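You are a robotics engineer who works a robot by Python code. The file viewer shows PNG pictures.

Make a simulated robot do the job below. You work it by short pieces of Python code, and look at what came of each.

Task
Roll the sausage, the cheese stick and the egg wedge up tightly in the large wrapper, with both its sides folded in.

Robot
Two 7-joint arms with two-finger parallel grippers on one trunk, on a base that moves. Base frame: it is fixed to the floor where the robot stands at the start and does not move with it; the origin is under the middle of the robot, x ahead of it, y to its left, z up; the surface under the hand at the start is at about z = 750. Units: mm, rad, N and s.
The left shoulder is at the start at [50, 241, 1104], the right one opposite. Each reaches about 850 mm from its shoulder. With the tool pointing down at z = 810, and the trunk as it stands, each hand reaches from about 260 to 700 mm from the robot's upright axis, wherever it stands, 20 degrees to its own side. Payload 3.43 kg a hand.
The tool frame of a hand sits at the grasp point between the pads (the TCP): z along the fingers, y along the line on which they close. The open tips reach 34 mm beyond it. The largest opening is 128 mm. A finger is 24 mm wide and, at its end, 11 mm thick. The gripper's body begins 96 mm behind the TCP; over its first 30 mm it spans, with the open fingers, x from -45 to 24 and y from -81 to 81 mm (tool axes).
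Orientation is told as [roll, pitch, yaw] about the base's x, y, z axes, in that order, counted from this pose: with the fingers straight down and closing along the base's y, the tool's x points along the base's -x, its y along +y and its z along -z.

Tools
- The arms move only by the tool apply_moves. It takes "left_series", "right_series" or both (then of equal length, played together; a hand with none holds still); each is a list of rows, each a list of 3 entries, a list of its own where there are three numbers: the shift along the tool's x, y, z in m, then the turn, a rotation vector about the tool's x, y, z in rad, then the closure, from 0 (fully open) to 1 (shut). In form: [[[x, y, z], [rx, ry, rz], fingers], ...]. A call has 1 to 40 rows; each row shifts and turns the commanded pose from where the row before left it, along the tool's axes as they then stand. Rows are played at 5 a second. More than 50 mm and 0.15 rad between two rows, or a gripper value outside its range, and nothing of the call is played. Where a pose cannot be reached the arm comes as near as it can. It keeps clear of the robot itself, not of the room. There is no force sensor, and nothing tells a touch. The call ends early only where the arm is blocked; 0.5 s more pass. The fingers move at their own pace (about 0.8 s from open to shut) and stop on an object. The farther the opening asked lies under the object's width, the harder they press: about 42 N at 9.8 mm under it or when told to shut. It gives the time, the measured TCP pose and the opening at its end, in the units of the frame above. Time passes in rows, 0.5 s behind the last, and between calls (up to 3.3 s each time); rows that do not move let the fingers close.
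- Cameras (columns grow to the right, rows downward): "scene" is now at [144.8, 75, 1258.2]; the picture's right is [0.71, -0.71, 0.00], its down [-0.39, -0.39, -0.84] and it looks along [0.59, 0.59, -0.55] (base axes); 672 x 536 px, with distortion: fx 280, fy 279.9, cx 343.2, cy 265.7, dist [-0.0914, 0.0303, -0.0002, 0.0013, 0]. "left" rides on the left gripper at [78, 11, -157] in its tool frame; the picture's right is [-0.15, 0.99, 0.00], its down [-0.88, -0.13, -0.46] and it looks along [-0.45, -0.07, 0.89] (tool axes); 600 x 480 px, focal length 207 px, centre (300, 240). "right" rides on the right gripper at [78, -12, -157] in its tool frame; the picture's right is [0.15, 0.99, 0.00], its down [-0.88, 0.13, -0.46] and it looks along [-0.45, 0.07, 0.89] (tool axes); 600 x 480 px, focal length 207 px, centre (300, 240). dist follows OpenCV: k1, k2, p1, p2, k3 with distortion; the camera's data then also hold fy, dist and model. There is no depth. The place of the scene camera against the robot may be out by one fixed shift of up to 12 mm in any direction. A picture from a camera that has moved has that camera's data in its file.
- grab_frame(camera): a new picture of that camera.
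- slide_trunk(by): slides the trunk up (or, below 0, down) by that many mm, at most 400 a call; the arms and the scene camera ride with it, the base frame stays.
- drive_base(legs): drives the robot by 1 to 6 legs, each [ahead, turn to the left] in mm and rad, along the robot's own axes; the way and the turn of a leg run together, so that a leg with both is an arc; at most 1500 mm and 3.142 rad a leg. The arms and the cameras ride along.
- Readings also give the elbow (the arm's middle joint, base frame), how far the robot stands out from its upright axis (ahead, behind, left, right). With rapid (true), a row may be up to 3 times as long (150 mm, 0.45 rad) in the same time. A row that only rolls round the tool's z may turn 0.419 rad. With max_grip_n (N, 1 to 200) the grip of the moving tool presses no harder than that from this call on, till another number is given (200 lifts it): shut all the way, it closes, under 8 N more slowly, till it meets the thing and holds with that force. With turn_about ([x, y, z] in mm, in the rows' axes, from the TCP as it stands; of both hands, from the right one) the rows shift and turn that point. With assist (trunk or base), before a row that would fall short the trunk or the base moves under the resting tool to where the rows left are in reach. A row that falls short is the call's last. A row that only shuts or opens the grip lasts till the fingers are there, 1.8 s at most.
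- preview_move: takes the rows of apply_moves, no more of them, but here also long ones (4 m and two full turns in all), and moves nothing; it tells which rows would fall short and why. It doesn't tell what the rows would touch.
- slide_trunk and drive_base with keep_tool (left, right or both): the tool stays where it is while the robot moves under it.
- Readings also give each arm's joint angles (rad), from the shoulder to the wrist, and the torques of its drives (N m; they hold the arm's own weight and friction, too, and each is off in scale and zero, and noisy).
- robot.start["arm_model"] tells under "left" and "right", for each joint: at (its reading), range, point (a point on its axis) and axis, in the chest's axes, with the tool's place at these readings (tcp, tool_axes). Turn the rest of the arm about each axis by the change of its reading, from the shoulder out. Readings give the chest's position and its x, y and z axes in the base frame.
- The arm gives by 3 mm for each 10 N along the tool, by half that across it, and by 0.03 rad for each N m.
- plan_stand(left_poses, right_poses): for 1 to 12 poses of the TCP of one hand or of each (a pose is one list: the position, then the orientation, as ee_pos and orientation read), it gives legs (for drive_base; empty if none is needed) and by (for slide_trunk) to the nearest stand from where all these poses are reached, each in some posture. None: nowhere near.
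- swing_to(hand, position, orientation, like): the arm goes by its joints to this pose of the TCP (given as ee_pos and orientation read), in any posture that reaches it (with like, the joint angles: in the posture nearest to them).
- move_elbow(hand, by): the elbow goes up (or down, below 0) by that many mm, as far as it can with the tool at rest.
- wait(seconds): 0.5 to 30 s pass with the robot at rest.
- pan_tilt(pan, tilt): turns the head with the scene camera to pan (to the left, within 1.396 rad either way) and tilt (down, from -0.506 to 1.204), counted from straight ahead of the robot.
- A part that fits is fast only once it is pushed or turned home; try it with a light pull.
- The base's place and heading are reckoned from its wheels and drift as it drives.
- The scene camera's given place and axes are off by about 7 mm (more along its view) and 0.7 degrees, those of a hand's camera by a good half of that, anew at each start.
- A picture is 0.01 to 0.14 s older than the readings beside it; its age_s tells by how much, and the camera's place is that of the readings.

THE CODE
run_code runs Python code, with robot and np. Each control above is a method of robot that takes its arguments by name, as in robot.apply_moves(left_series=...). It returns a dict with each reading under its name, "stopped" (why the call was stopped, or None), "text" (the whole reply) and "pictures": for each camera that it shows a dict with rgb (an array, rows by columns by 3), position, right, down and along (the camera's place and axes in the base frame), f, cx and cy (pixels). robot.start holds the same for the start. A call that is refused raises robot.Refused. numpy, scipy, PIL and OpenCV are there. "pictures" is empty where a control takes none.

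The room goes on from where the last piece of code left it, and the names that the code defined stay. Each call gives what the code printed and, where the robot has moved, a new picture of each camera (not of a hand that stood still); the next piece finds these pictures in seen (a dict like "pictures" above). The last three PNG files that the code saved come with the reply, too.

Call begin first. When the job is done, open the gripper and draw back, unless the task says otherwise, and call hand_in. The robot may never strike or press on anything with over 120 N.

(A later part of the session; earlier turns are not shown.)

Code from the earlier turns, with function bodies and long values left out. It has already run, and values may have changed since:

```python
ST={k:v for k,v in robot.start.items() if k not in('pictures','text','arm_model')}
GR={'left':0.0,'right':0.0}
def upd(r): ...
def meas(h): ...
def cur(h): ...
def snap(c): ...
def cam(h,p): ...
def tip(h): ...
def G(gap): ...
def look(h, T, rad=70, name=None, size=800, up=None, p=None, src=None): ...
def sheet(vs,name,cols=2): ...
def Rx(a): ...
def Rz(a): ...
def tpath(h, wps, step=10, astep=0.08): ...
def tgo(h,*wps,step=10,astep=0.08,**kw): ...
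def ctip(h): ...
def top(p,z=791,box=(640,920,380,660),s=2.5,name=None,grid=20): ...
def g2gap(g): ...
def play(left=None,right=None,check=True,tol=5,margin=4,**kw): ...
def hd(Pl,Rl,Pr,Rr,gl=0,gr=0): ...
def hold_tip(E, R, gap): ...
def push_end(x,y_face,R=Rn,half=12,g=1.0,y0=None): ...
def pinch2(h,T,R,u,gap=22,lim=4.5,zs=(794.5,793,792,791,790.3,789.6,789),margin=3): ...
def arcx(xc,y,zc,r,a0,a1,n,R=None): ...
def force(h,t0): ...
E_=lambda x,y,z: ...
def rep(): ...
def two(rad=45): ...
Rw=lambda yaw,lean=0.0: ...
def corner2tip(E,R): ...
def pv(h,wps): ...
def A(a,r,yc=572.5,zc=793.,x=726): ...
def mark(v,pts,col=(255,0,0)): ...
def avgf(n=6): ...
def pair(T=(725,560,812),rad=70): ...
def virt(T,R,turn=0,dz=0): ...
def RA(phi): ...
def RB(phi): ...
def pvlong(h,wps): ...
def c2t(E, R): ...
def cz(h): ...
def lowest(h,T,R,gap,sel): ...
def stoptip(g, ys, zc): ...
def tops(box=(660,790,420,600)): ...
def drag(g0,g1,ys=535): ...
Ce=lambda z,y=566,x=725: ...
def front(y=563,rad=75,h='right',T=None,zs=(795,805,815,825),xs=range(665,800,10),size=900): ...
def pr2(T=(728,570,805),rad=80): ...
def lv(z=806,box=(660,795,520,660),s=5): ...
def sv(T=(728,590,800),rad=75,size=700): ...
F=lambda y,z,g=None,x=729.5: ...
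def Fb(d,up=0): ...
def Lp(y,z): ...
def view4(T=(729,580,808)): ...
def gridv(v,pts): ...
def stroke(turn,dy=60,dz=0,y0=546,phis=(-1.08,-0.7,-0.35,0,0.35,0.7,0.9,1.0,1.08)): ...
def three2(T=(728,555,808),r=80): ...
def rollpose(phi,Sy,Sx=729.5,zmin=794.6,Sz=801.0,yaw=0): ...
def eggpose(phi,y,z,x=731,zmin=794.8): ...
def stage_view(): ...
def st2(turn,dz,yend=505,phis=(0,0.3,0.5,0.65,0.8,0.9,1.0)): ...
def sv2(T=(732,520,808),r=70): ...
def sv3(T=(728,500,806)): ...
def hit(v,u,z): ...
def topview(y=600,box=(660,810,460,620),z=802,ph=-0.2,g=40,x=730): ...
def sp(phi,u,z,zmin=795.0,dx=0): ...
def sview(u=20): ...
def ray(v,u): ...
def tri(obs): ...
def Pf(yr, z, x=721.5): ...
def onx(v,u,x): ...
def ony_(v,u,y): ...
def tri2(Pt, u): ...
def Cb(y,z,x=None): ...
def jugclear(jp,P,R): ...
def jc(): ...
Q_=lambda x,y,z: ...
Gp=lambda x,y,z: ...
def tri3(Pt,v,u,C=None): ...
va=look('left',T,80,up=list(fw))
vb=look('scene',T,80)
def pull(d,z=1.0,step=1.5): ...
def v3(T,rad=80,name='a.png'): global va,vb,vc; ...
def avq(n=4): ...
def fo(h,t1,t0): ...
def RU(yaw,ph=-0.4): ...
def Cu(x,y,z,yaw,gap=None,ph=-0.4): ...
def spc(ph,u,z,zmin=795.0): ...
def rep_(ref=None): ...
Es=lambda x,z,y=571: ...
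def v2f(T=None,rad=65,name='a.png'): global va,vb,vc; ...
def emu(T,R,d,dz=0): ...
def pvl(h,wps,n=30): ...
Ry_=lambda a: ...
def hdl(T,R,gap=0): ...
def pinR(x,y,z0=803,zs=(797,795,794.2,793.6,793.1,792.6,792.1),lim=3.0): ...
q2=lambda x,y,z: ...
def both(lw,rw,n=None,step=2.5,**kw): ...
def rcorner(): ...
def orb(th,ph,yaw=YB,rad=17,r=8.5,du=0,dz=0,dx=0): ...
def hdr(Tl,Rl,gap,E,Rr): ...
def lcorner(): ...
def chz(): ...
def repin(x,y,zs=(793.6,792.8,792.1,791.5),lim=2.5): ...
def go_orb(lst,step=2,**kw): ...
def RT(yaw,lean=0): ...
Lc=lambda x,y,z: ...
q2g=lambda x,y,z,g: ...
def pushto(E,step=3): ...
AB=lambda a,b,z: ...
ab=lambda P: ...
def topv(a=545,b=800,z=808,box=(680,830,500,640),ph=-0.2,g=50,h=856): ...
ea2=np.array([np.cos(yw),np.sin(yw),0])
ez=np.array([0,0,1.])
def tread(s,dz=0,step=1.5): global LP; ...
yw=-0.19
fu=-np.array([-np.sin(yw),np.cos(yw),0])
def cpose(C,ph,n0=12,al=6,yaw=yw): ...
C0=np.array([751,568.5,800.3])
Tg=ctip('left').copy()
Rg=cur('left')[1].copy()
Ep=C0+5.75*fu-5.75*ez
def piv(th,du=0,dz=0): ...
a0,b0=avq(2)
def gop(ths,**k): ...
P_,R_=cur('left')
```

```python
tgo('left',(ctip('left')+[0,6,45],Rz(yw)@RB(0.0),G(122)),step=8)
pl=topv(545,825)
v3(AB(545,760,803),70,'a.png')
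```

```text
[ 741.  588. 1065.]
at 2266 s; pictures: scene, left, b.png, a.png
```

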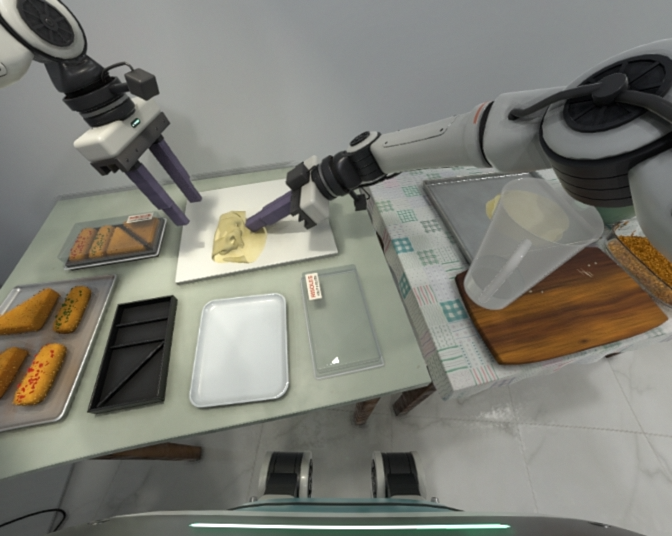

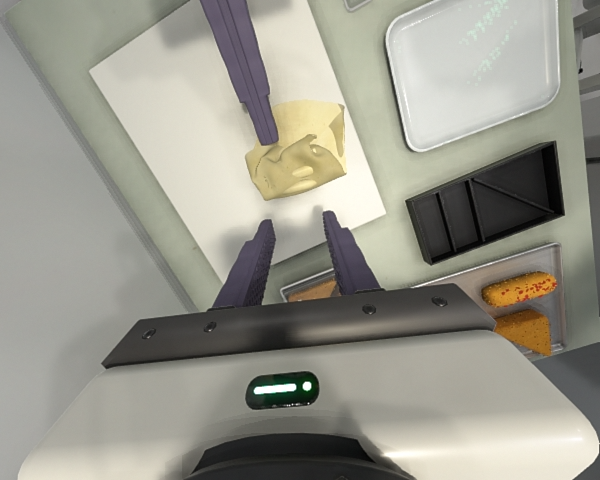

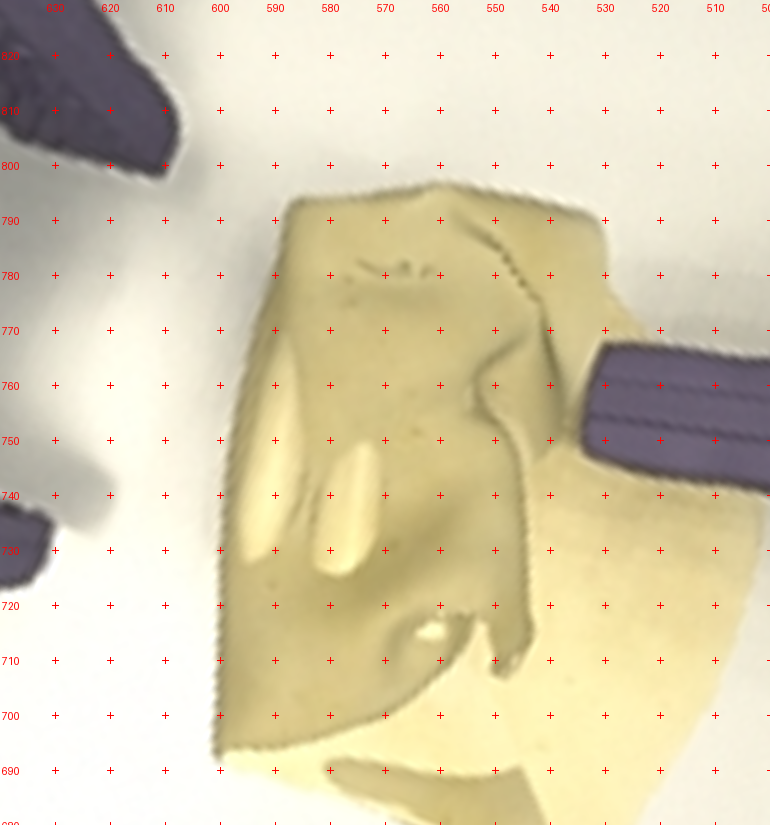

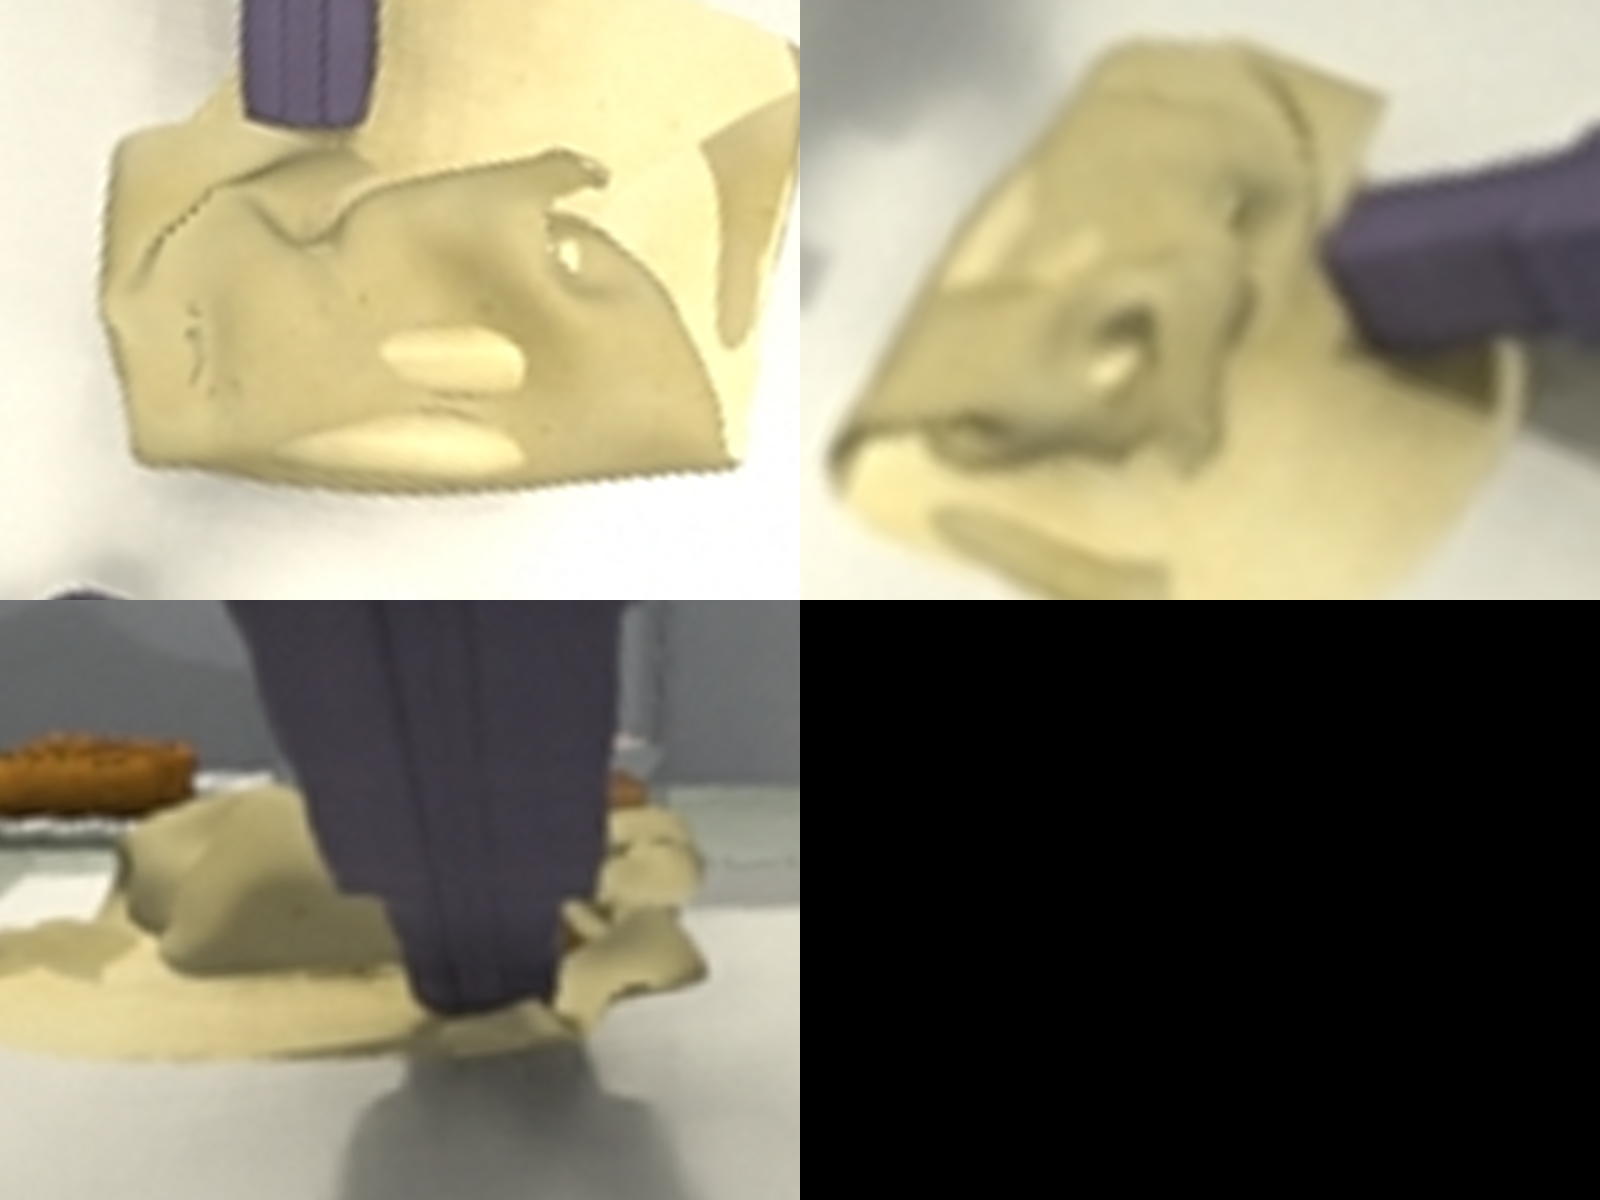

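```python
tgo('right',q2g(*AB(566,723,799),0.5),q2g(*AB(560,712,804),0.5),q2g(*AB(545,701,803),0.5),step=3); 
a1,b0=avq(1)
for z in (799,797,795.8,794.8,794,793.2):
    tgo('right',q2g(*AB(545,701,z),0.5),step=2,check=False,tol=8); a1,b1=avq(1); f=fo('right',b1,b0); print(z,ab(rcorner()),f)
    if -f[2]>3: break
pl=cam('left',snap('left')); top(pl,806,(680,830,480,620),5.5,None,10).save('b.png')
v3(AB(545,750,803),75,'a.png')
```

```text
799 (544.9, 702.0, 796.7) [ 0.04 -0.06  0.79]
797 (546.7, 700.6, 794.6) [-0.17 -0.54  1.14]
795.8 (545.5, 700.2, 793.2) [ 0.14 -0.33  0.37]
794.8 (545.6, 700.2, 792.9) [-0.75 -1.04 -0.92]
794 (545.1, 700.8, 793.4) [-0.58 -0.53 -2.35]
793.2 (545.2, 700.9, 793.4) [ 0.3  -0.57 -4.3 ]
at 2275 s; pictures: scene, right, b.png, a.png
```

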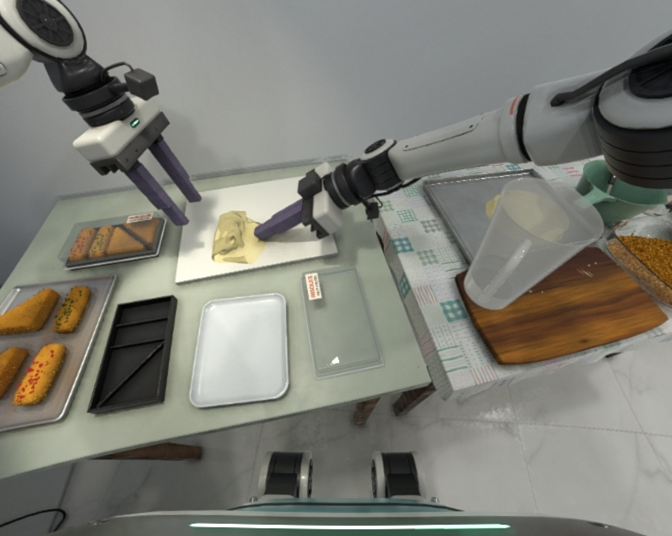

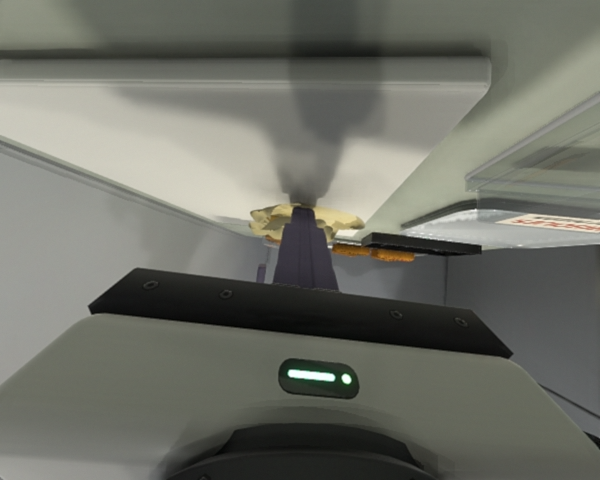

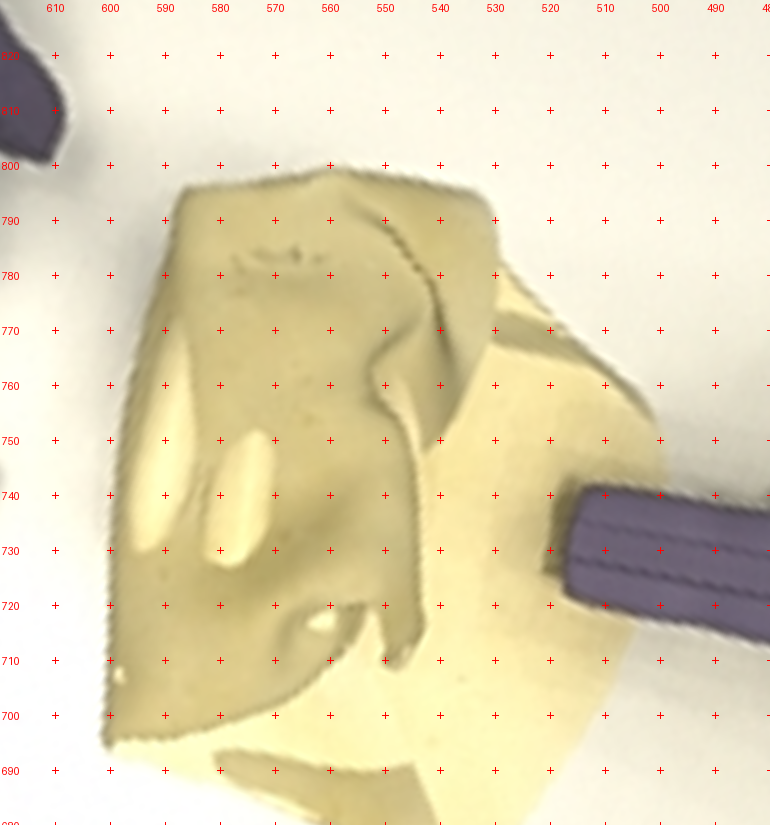

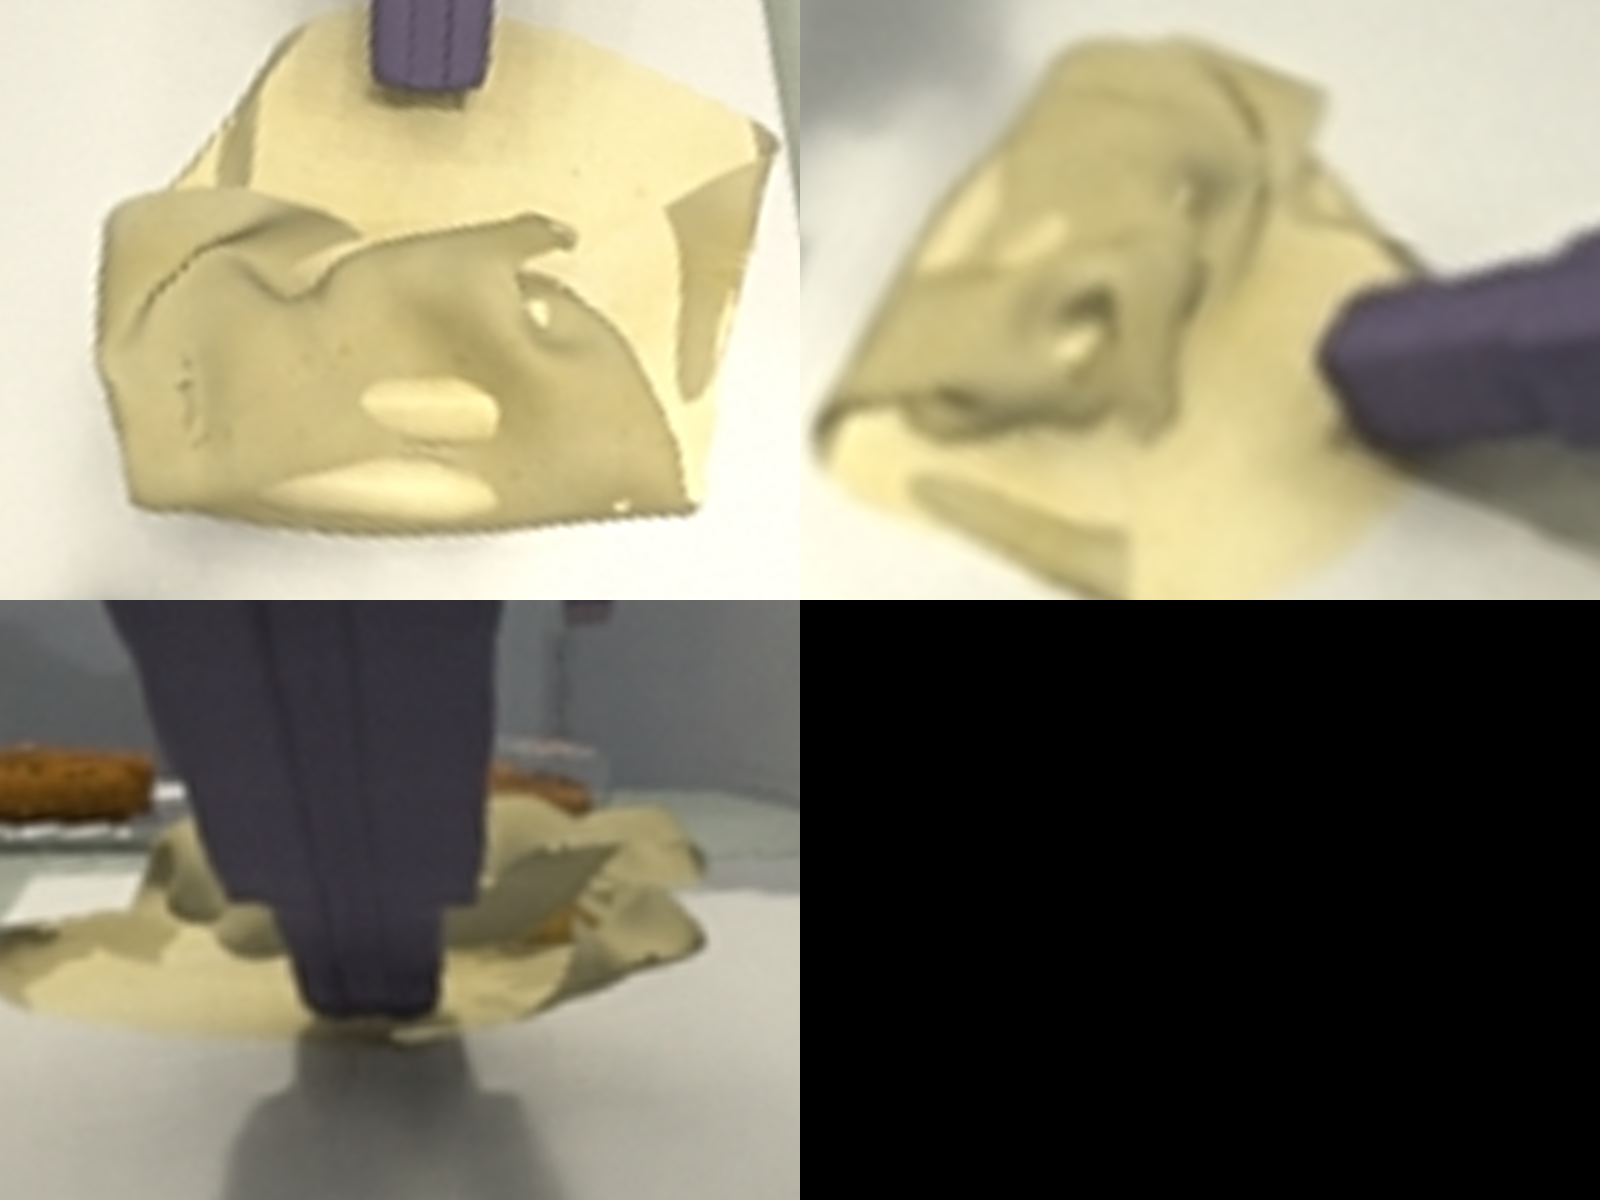

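```python
S0=np.array([749,575.3,800.9])
T,R=cpose(S0,-0.8,7.3,4.7)
tgo('left',(T+[0,8,48],R,G(124)),step=10,max_grip_n=200)
tgo('left',(T+[0,0,20],R,G(124)),step=6)
tgo('left',(T+[0,0,3],R,G(124)),step=3); upd(robot.wait(seconds=0.5)); e=tip('left')-(T+[0,0,3]); print(e,lcorner())
tgo('left',(T-0.7*e*[1,1,0]+[0,0,0.3],R,G(124)),step=2); upd(robot.wait(seconds=0.5)); print(tip('left')-T,lcorner())
play(left=[(cur('left')[0],R,G(g)) for g in (118,112,106,100,95,90,86,82,78,74,70,66,62,62,62)],max_grip_n=8)
upd(robot.wait(seconds=1)); print(tip('left')-T,lcorner(),ST['left_finger_gap'])
v3(S0+8*fu,75,'a.png')
```

```text
[ 0.229 -1.71   1.326] [749.2 573.5 798.6]
[0.729 1.29  0.226] [749.7 576.5 794.5]
[0.309 0.947 2.652] [749.3 576.2 796.9] 73.8
at 2295 s; pictures: scene, left, a.png
```

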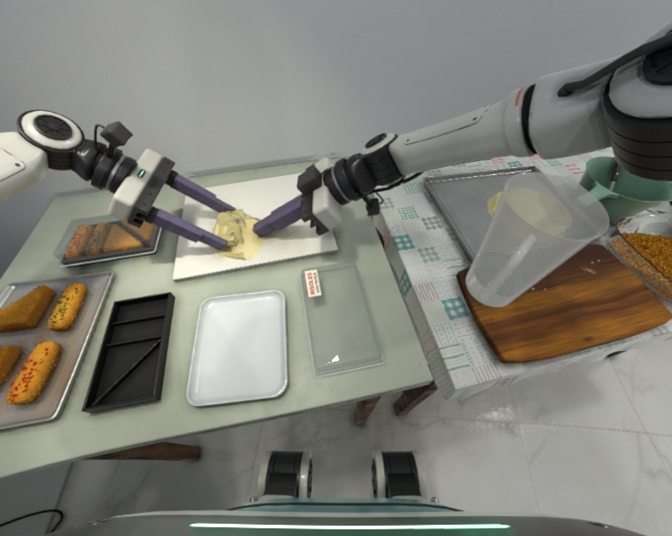

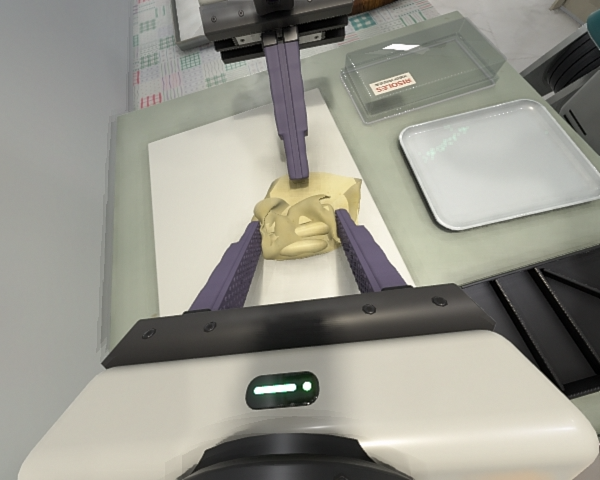

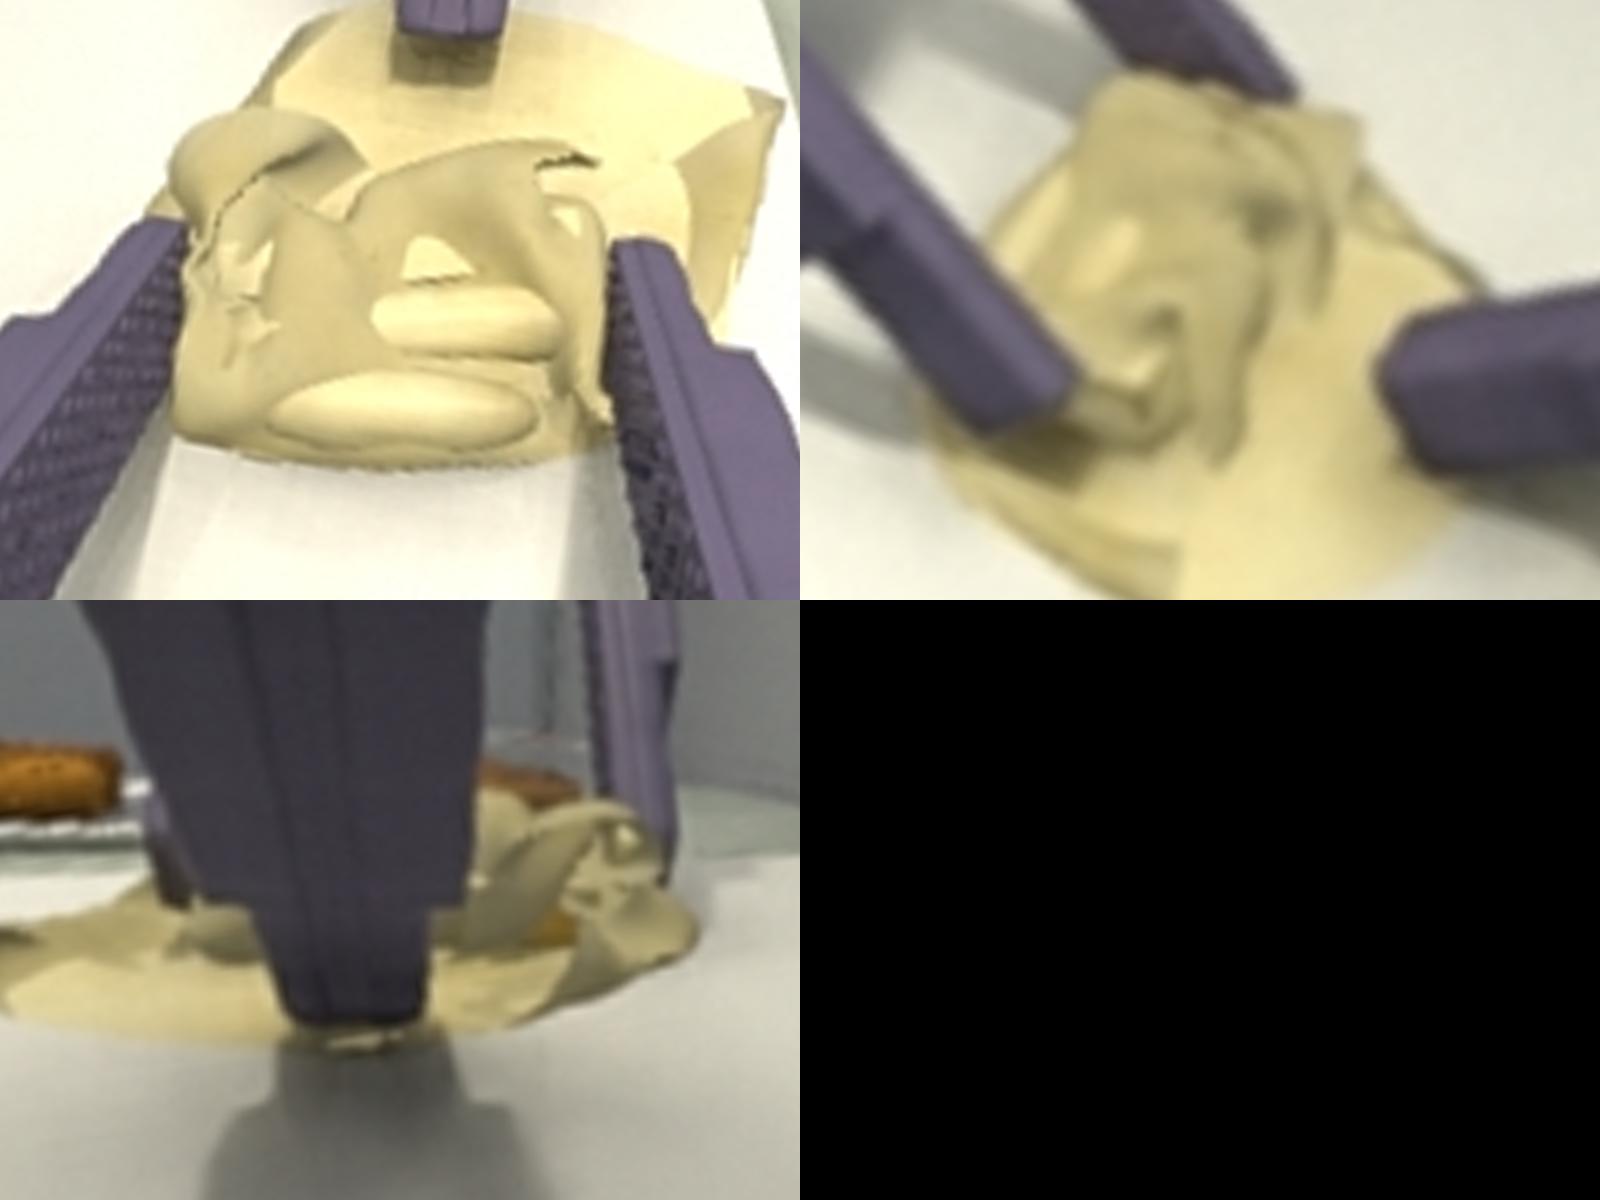

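```python
Tg=ctip('left').copy(); Rg=cur('left')[1].copy()
def car(u,dz,ph,dx=0):
    Q=Rz(yw)@Rx(ph+0.8)@Rz(-yw)
    return (S0+u*fu+dz*ez+dx*ea2+Q@(Tg-S0),Q@Rg)
def gcar(L,step=2,**k):
    w=[car(*t) for t in L]
    pts=tpath('left',w,step,0.05); d=min(hd(p[0],p[1],*meas('right'),73,g2gap(GR['right'])) for p in pts); print('min gap',round(d,1)); assert d>3
    play(left=pts,margin=-20,check=False,tol=8,**k); a1,b1=avq(1)
    print(np.round(tip('left')-w[-1][0],1),lcorner(),ST['left_finger_gap'],fo('right',b1,b0))
a0,b0=avq(1)
gcar([(1,3,-0.75),(2,6.5,-0.7)]); v3(S0+8*fu,75,'b.png')
if ST['left_finger_gap']>71:
    gcar([(6,11.5,-0.55),(12,15,-0.4),(17,15.5,-0.3)]); v3(S0+15*fu,75,'a.png')
```

```text
min gap 41.8
[ 0.2 -1.1  0.8] [748.8 574.  802. ] 73.8 [ 0.1  -0.15 -0.35]
min gap 27.5
[ 1.2 -0.1  2.5] [747.4 562.5 813.9] 73.7 [-1.31 -1.28  0.03]
at 2300 s; pictures: scene, left, b.png, a.png
```

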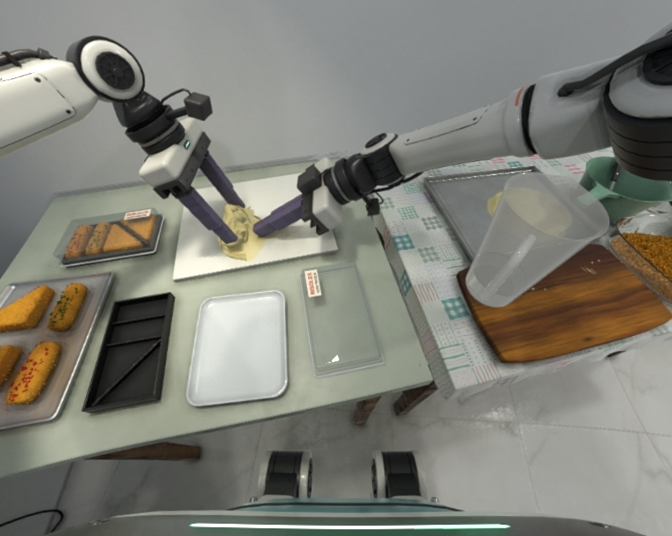

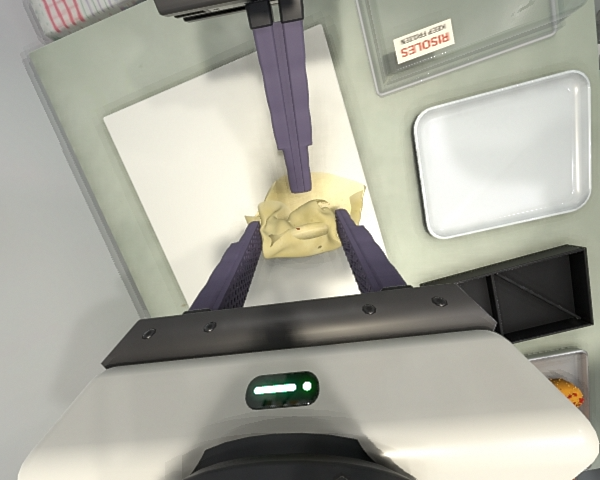

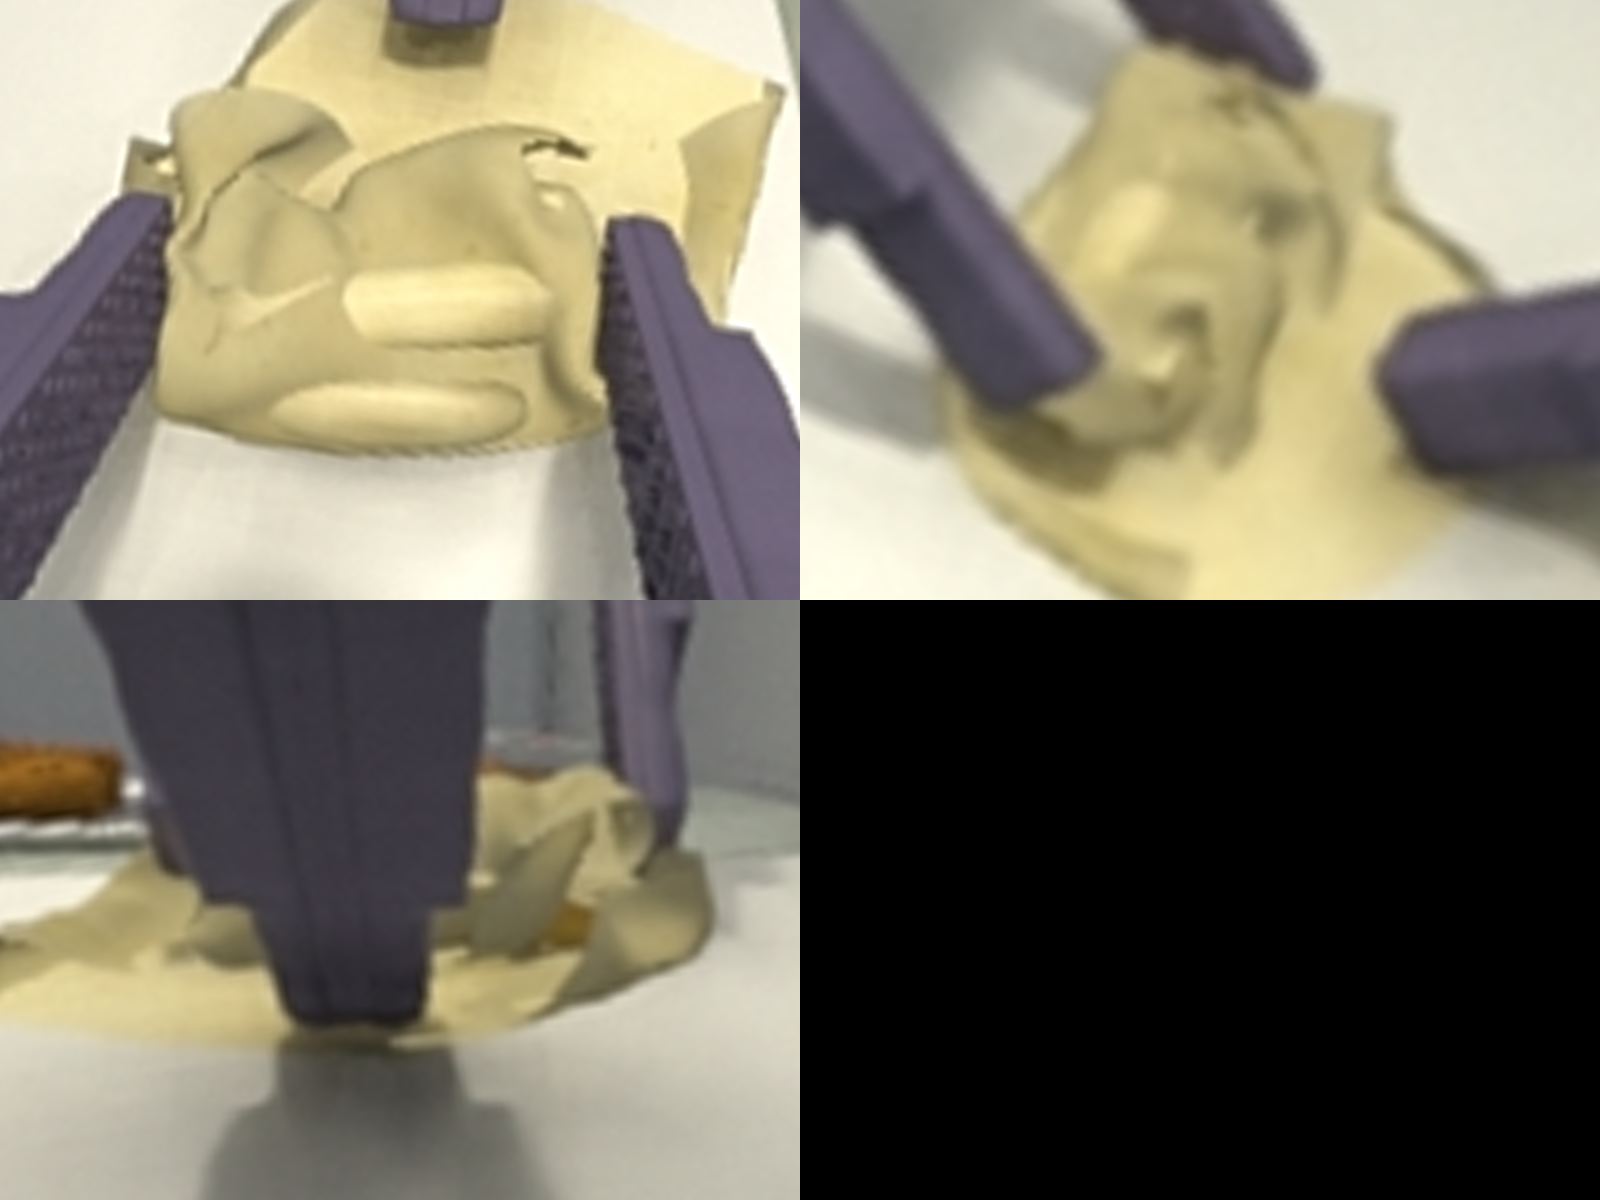

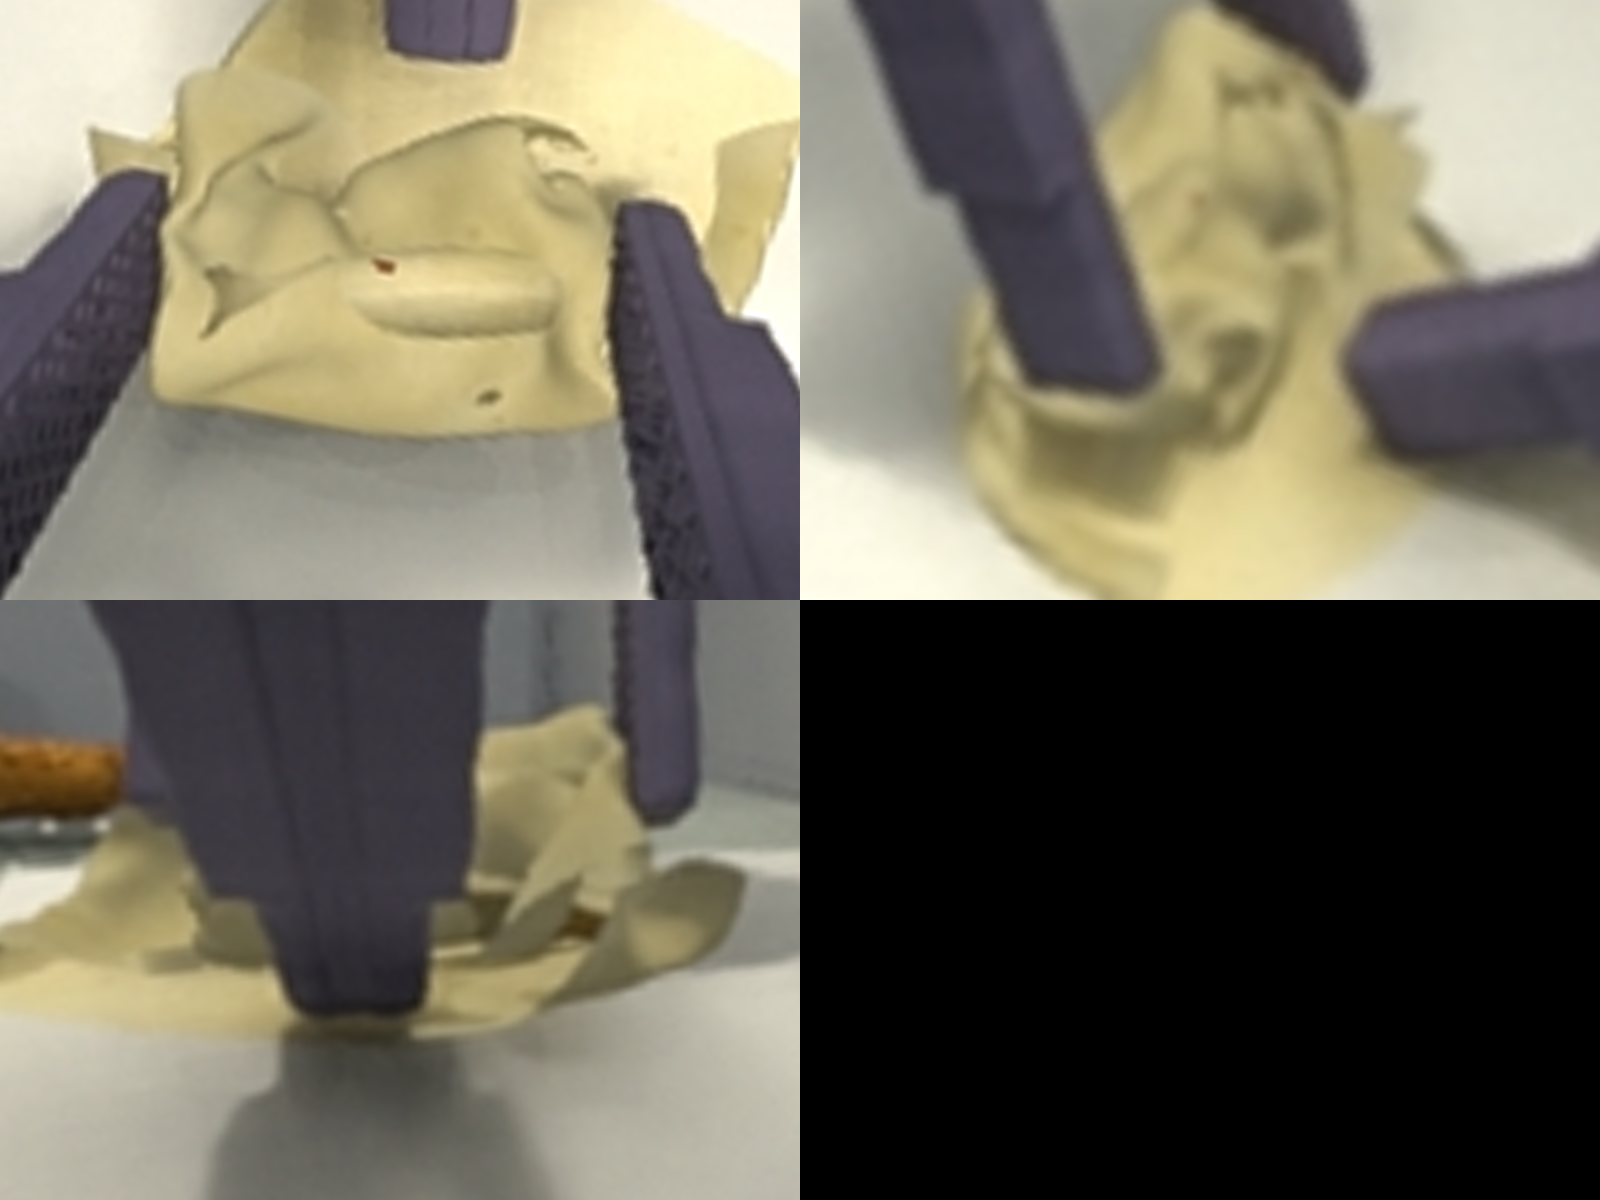

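```python
pl=cam('left',snap('left')); print(pl['position']); top(pl,805,(680,830,480,620),5.5,None,10).save('b.png')
print(tri([(va,(560,182)),(vb,(1230-800,345))]))
print(tri([(va,(385,266)),(vb,(1200-800,200))]))
v2=look('right',(765,545,803),40); v1=look('scene',(735,555,806),50); sheet([v1,v2],'a.png')
```

```text
[ 729.668  531.692 1029.065]
(array([715. , 543.9, 822.1]), [2.5, 2.5])
(array([745.1, 555.7, 827.3]), [4.5, 4.5])
at 2300 s; pictures: b.png, a.png
```

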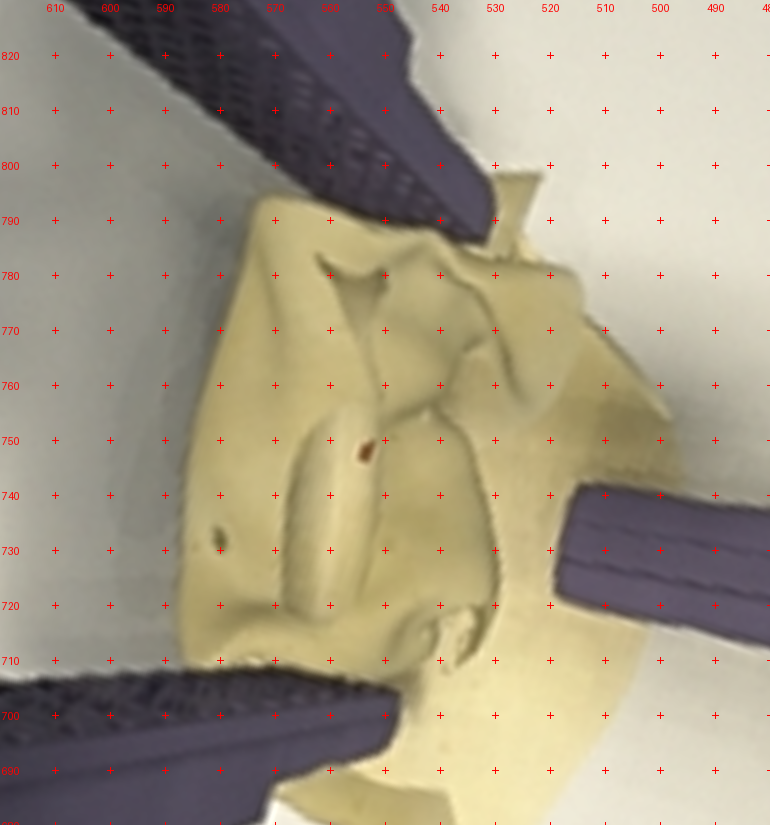

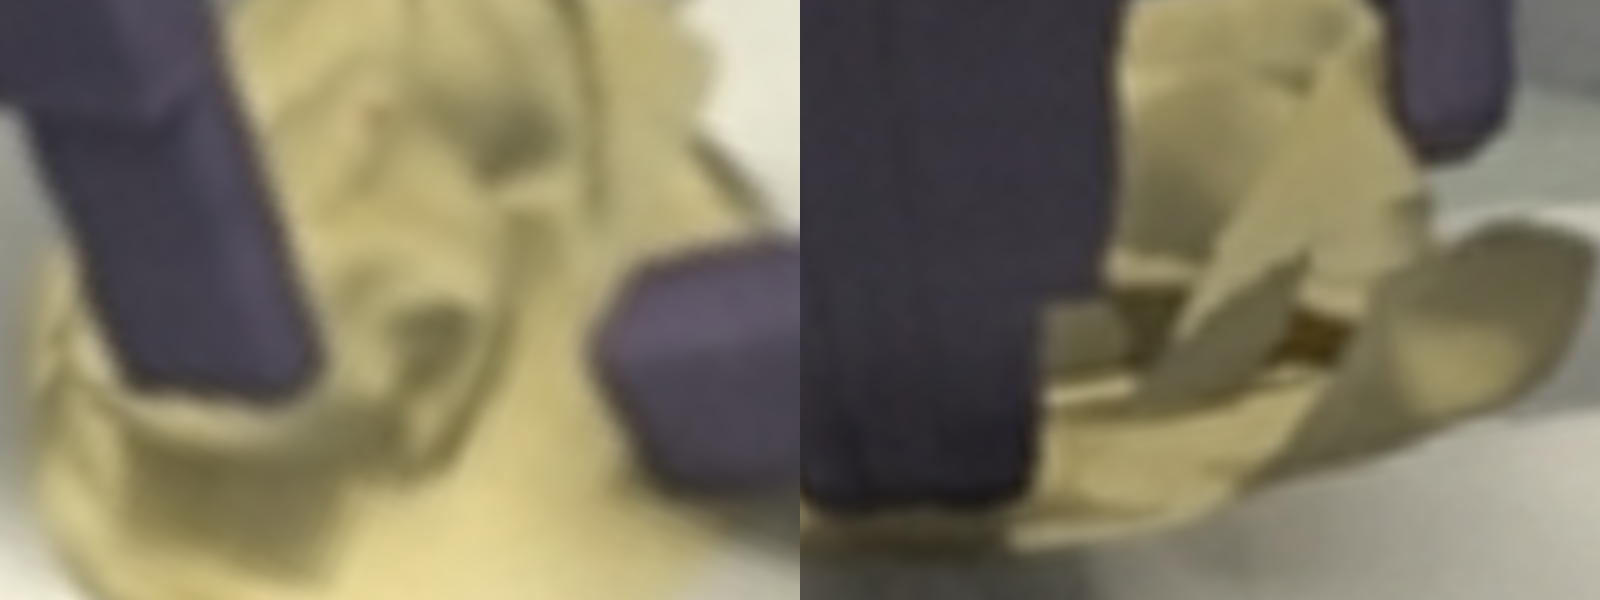

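```python
gcar([(15,14.5,-0.05),(13,13.5,0.15)])
a0,b0=avq(2)
for u in (8,3,-2):
    gcar([(u,13.5,0.15)],step=1.5); a1,b1=avq(2); f=fo('right',b1,b0); print(u,f,fo('left',a1,a0),ab(rcorner()))
    if np.linalg.norm(f[:2])>1.5: break
v3(S0+8*fu+[0,0,5],75,'a.png')
```

```text
min gap 27.6
[2.6 0.1 2.6] [745.4 545.1 810.6] 73.7 [-0.46  0.24 -0.63]
min gap 31.2
[ 0.5 -1.1  3. ] [744.2 548.8 811. ] 73.7 [ 0.63 -0.39 -0.51]
8 [ 0.08  0.08 -0.07] [-0.13 -0.2   0.11] (545.6, 700.9, 793.5)
min gap 35.3
[-0.8 -1.9  1.7] [743.9 552.9 809.7] 73.7 [-0.33 -0.54  0.13]
3 [-0.55 -0.66  0.42] [-0.07 -0.06  0.18] (545.6, 700.9, 793.5)
min gap 39.6
[ 1.6 -0.8  1.9] [747.2 558.9 809.9] 73.7 [ 0.62 -0.36 -0.32]
-2 [ 0.12 -0.23  0.25] [0.09 0.06 0.06] (545.6, 700.9, 793.5)
at 2312 s; pictures: scene, left, a.png
```

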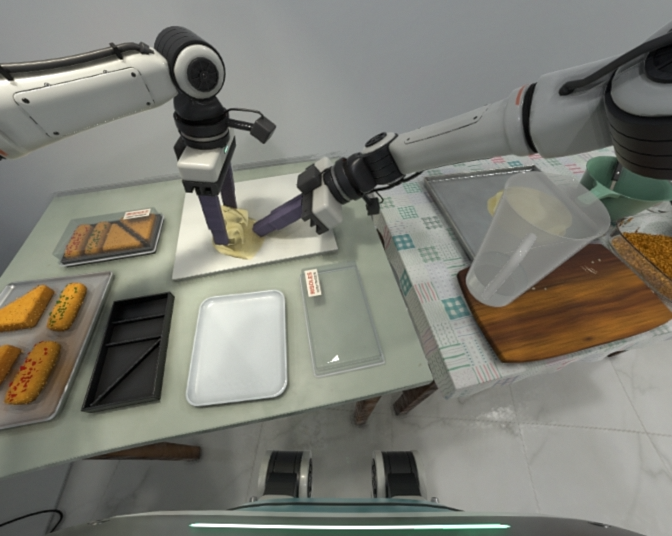

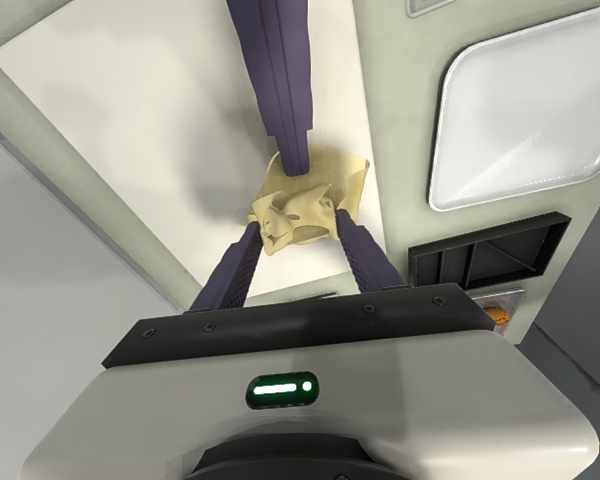

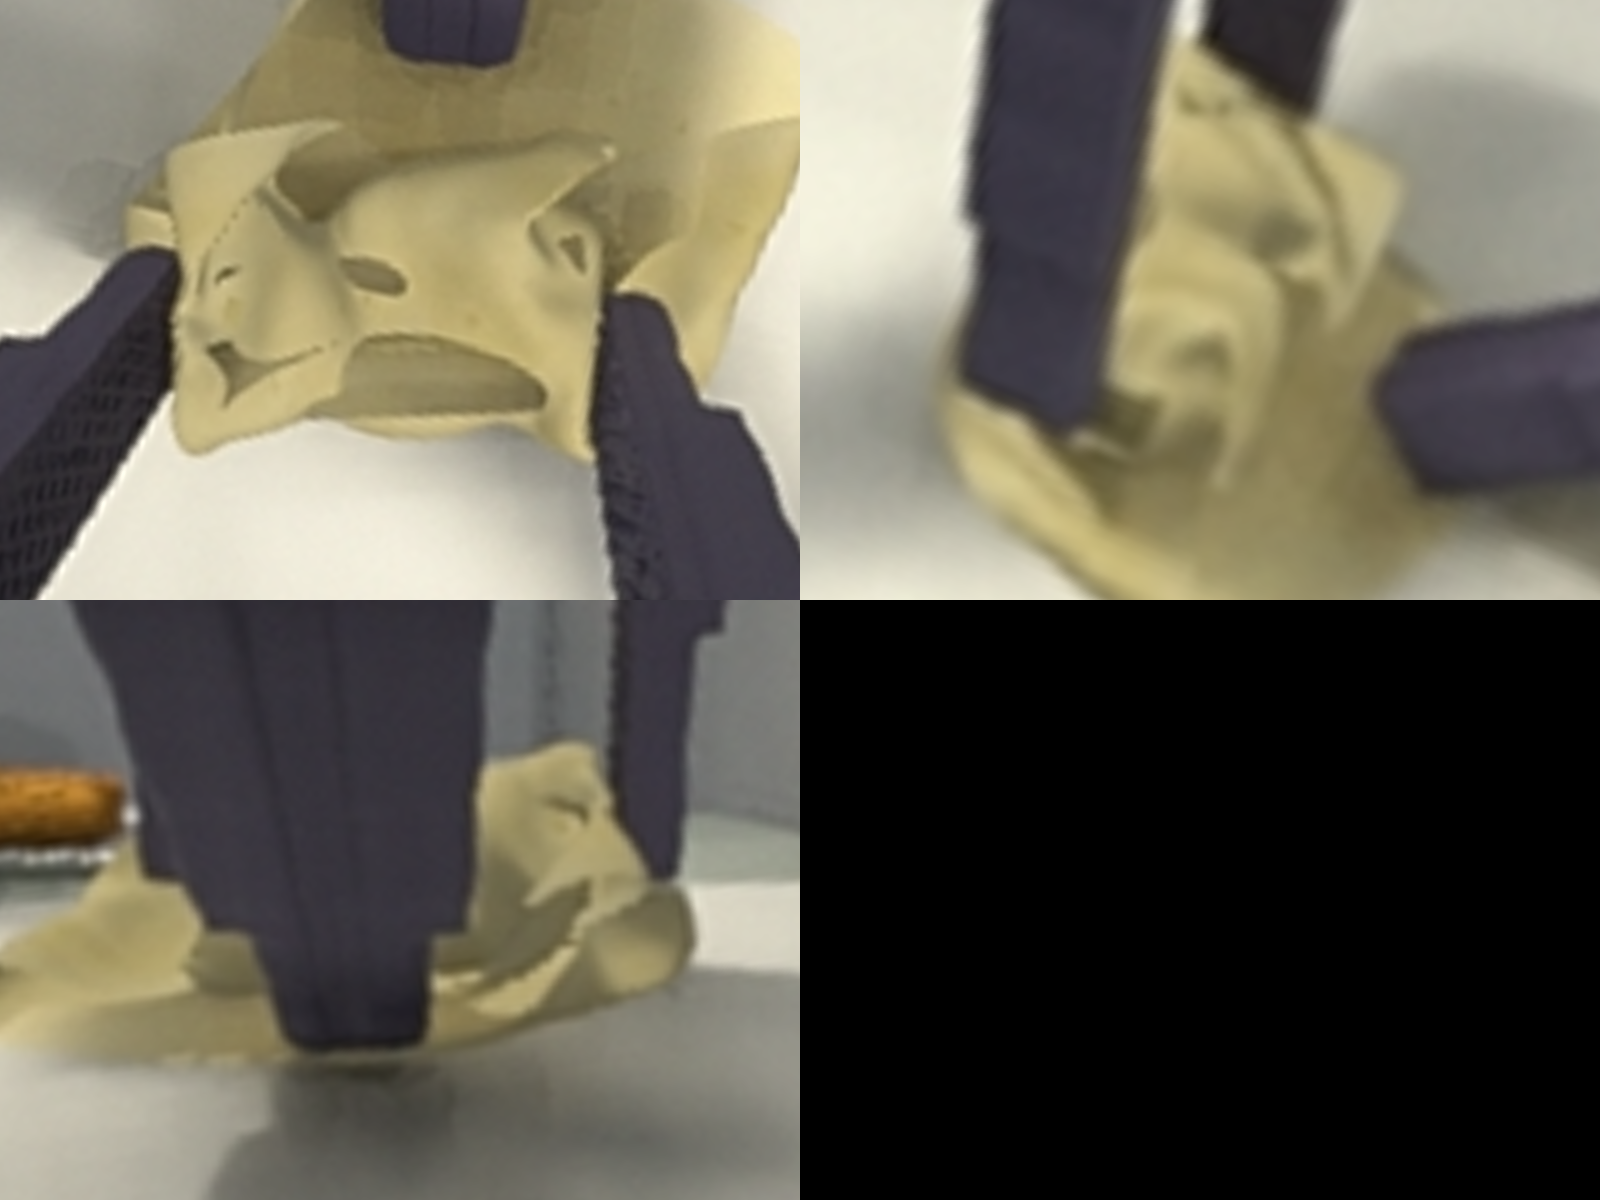

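```python
for u in (-6,-10):
    gcar([(u,12.5,0.15)],step=1.5); a1,b1=avq(2); f=fo('right',b1,b0); fl=fo('left',a1,a0); print(u,f,fl,ab(rcorner()))
    if np.linalg.norm(f[:2])>1.2 or fl[1]>0.8: break
v3(S0+0*fu+[0,0,5],70,'a.png')
pl=cam('left',snap('left')); print(pl['position']); top(pl,803,(680,830,480,620),5.5,None,10).save('b.png')
```

```text
min gap 43.9
[ 0.6 -0.6  1.2] [746.9 563.1 808.2] 73.7 [ 0.27 -0.91  0.21]
-6 [ 0.16 -0.46 -0.11] [ 0.27  0.41 -0.06] (545.6, 701.0, 793.5)
min gap 46.9
[ 0.8 -1.3  2. ] [747.9 566.3 809. ] 73.7 [ 0.48 -0.66  0.39]
-10 [-0.26 -1.14  0.32] [ 0.35  0.59 -0.34] (545.6, 701.1, 793.5)
[717.286 470.458 990.665]
at 2317 s; pictures: scene, left, a.png, b.png
```

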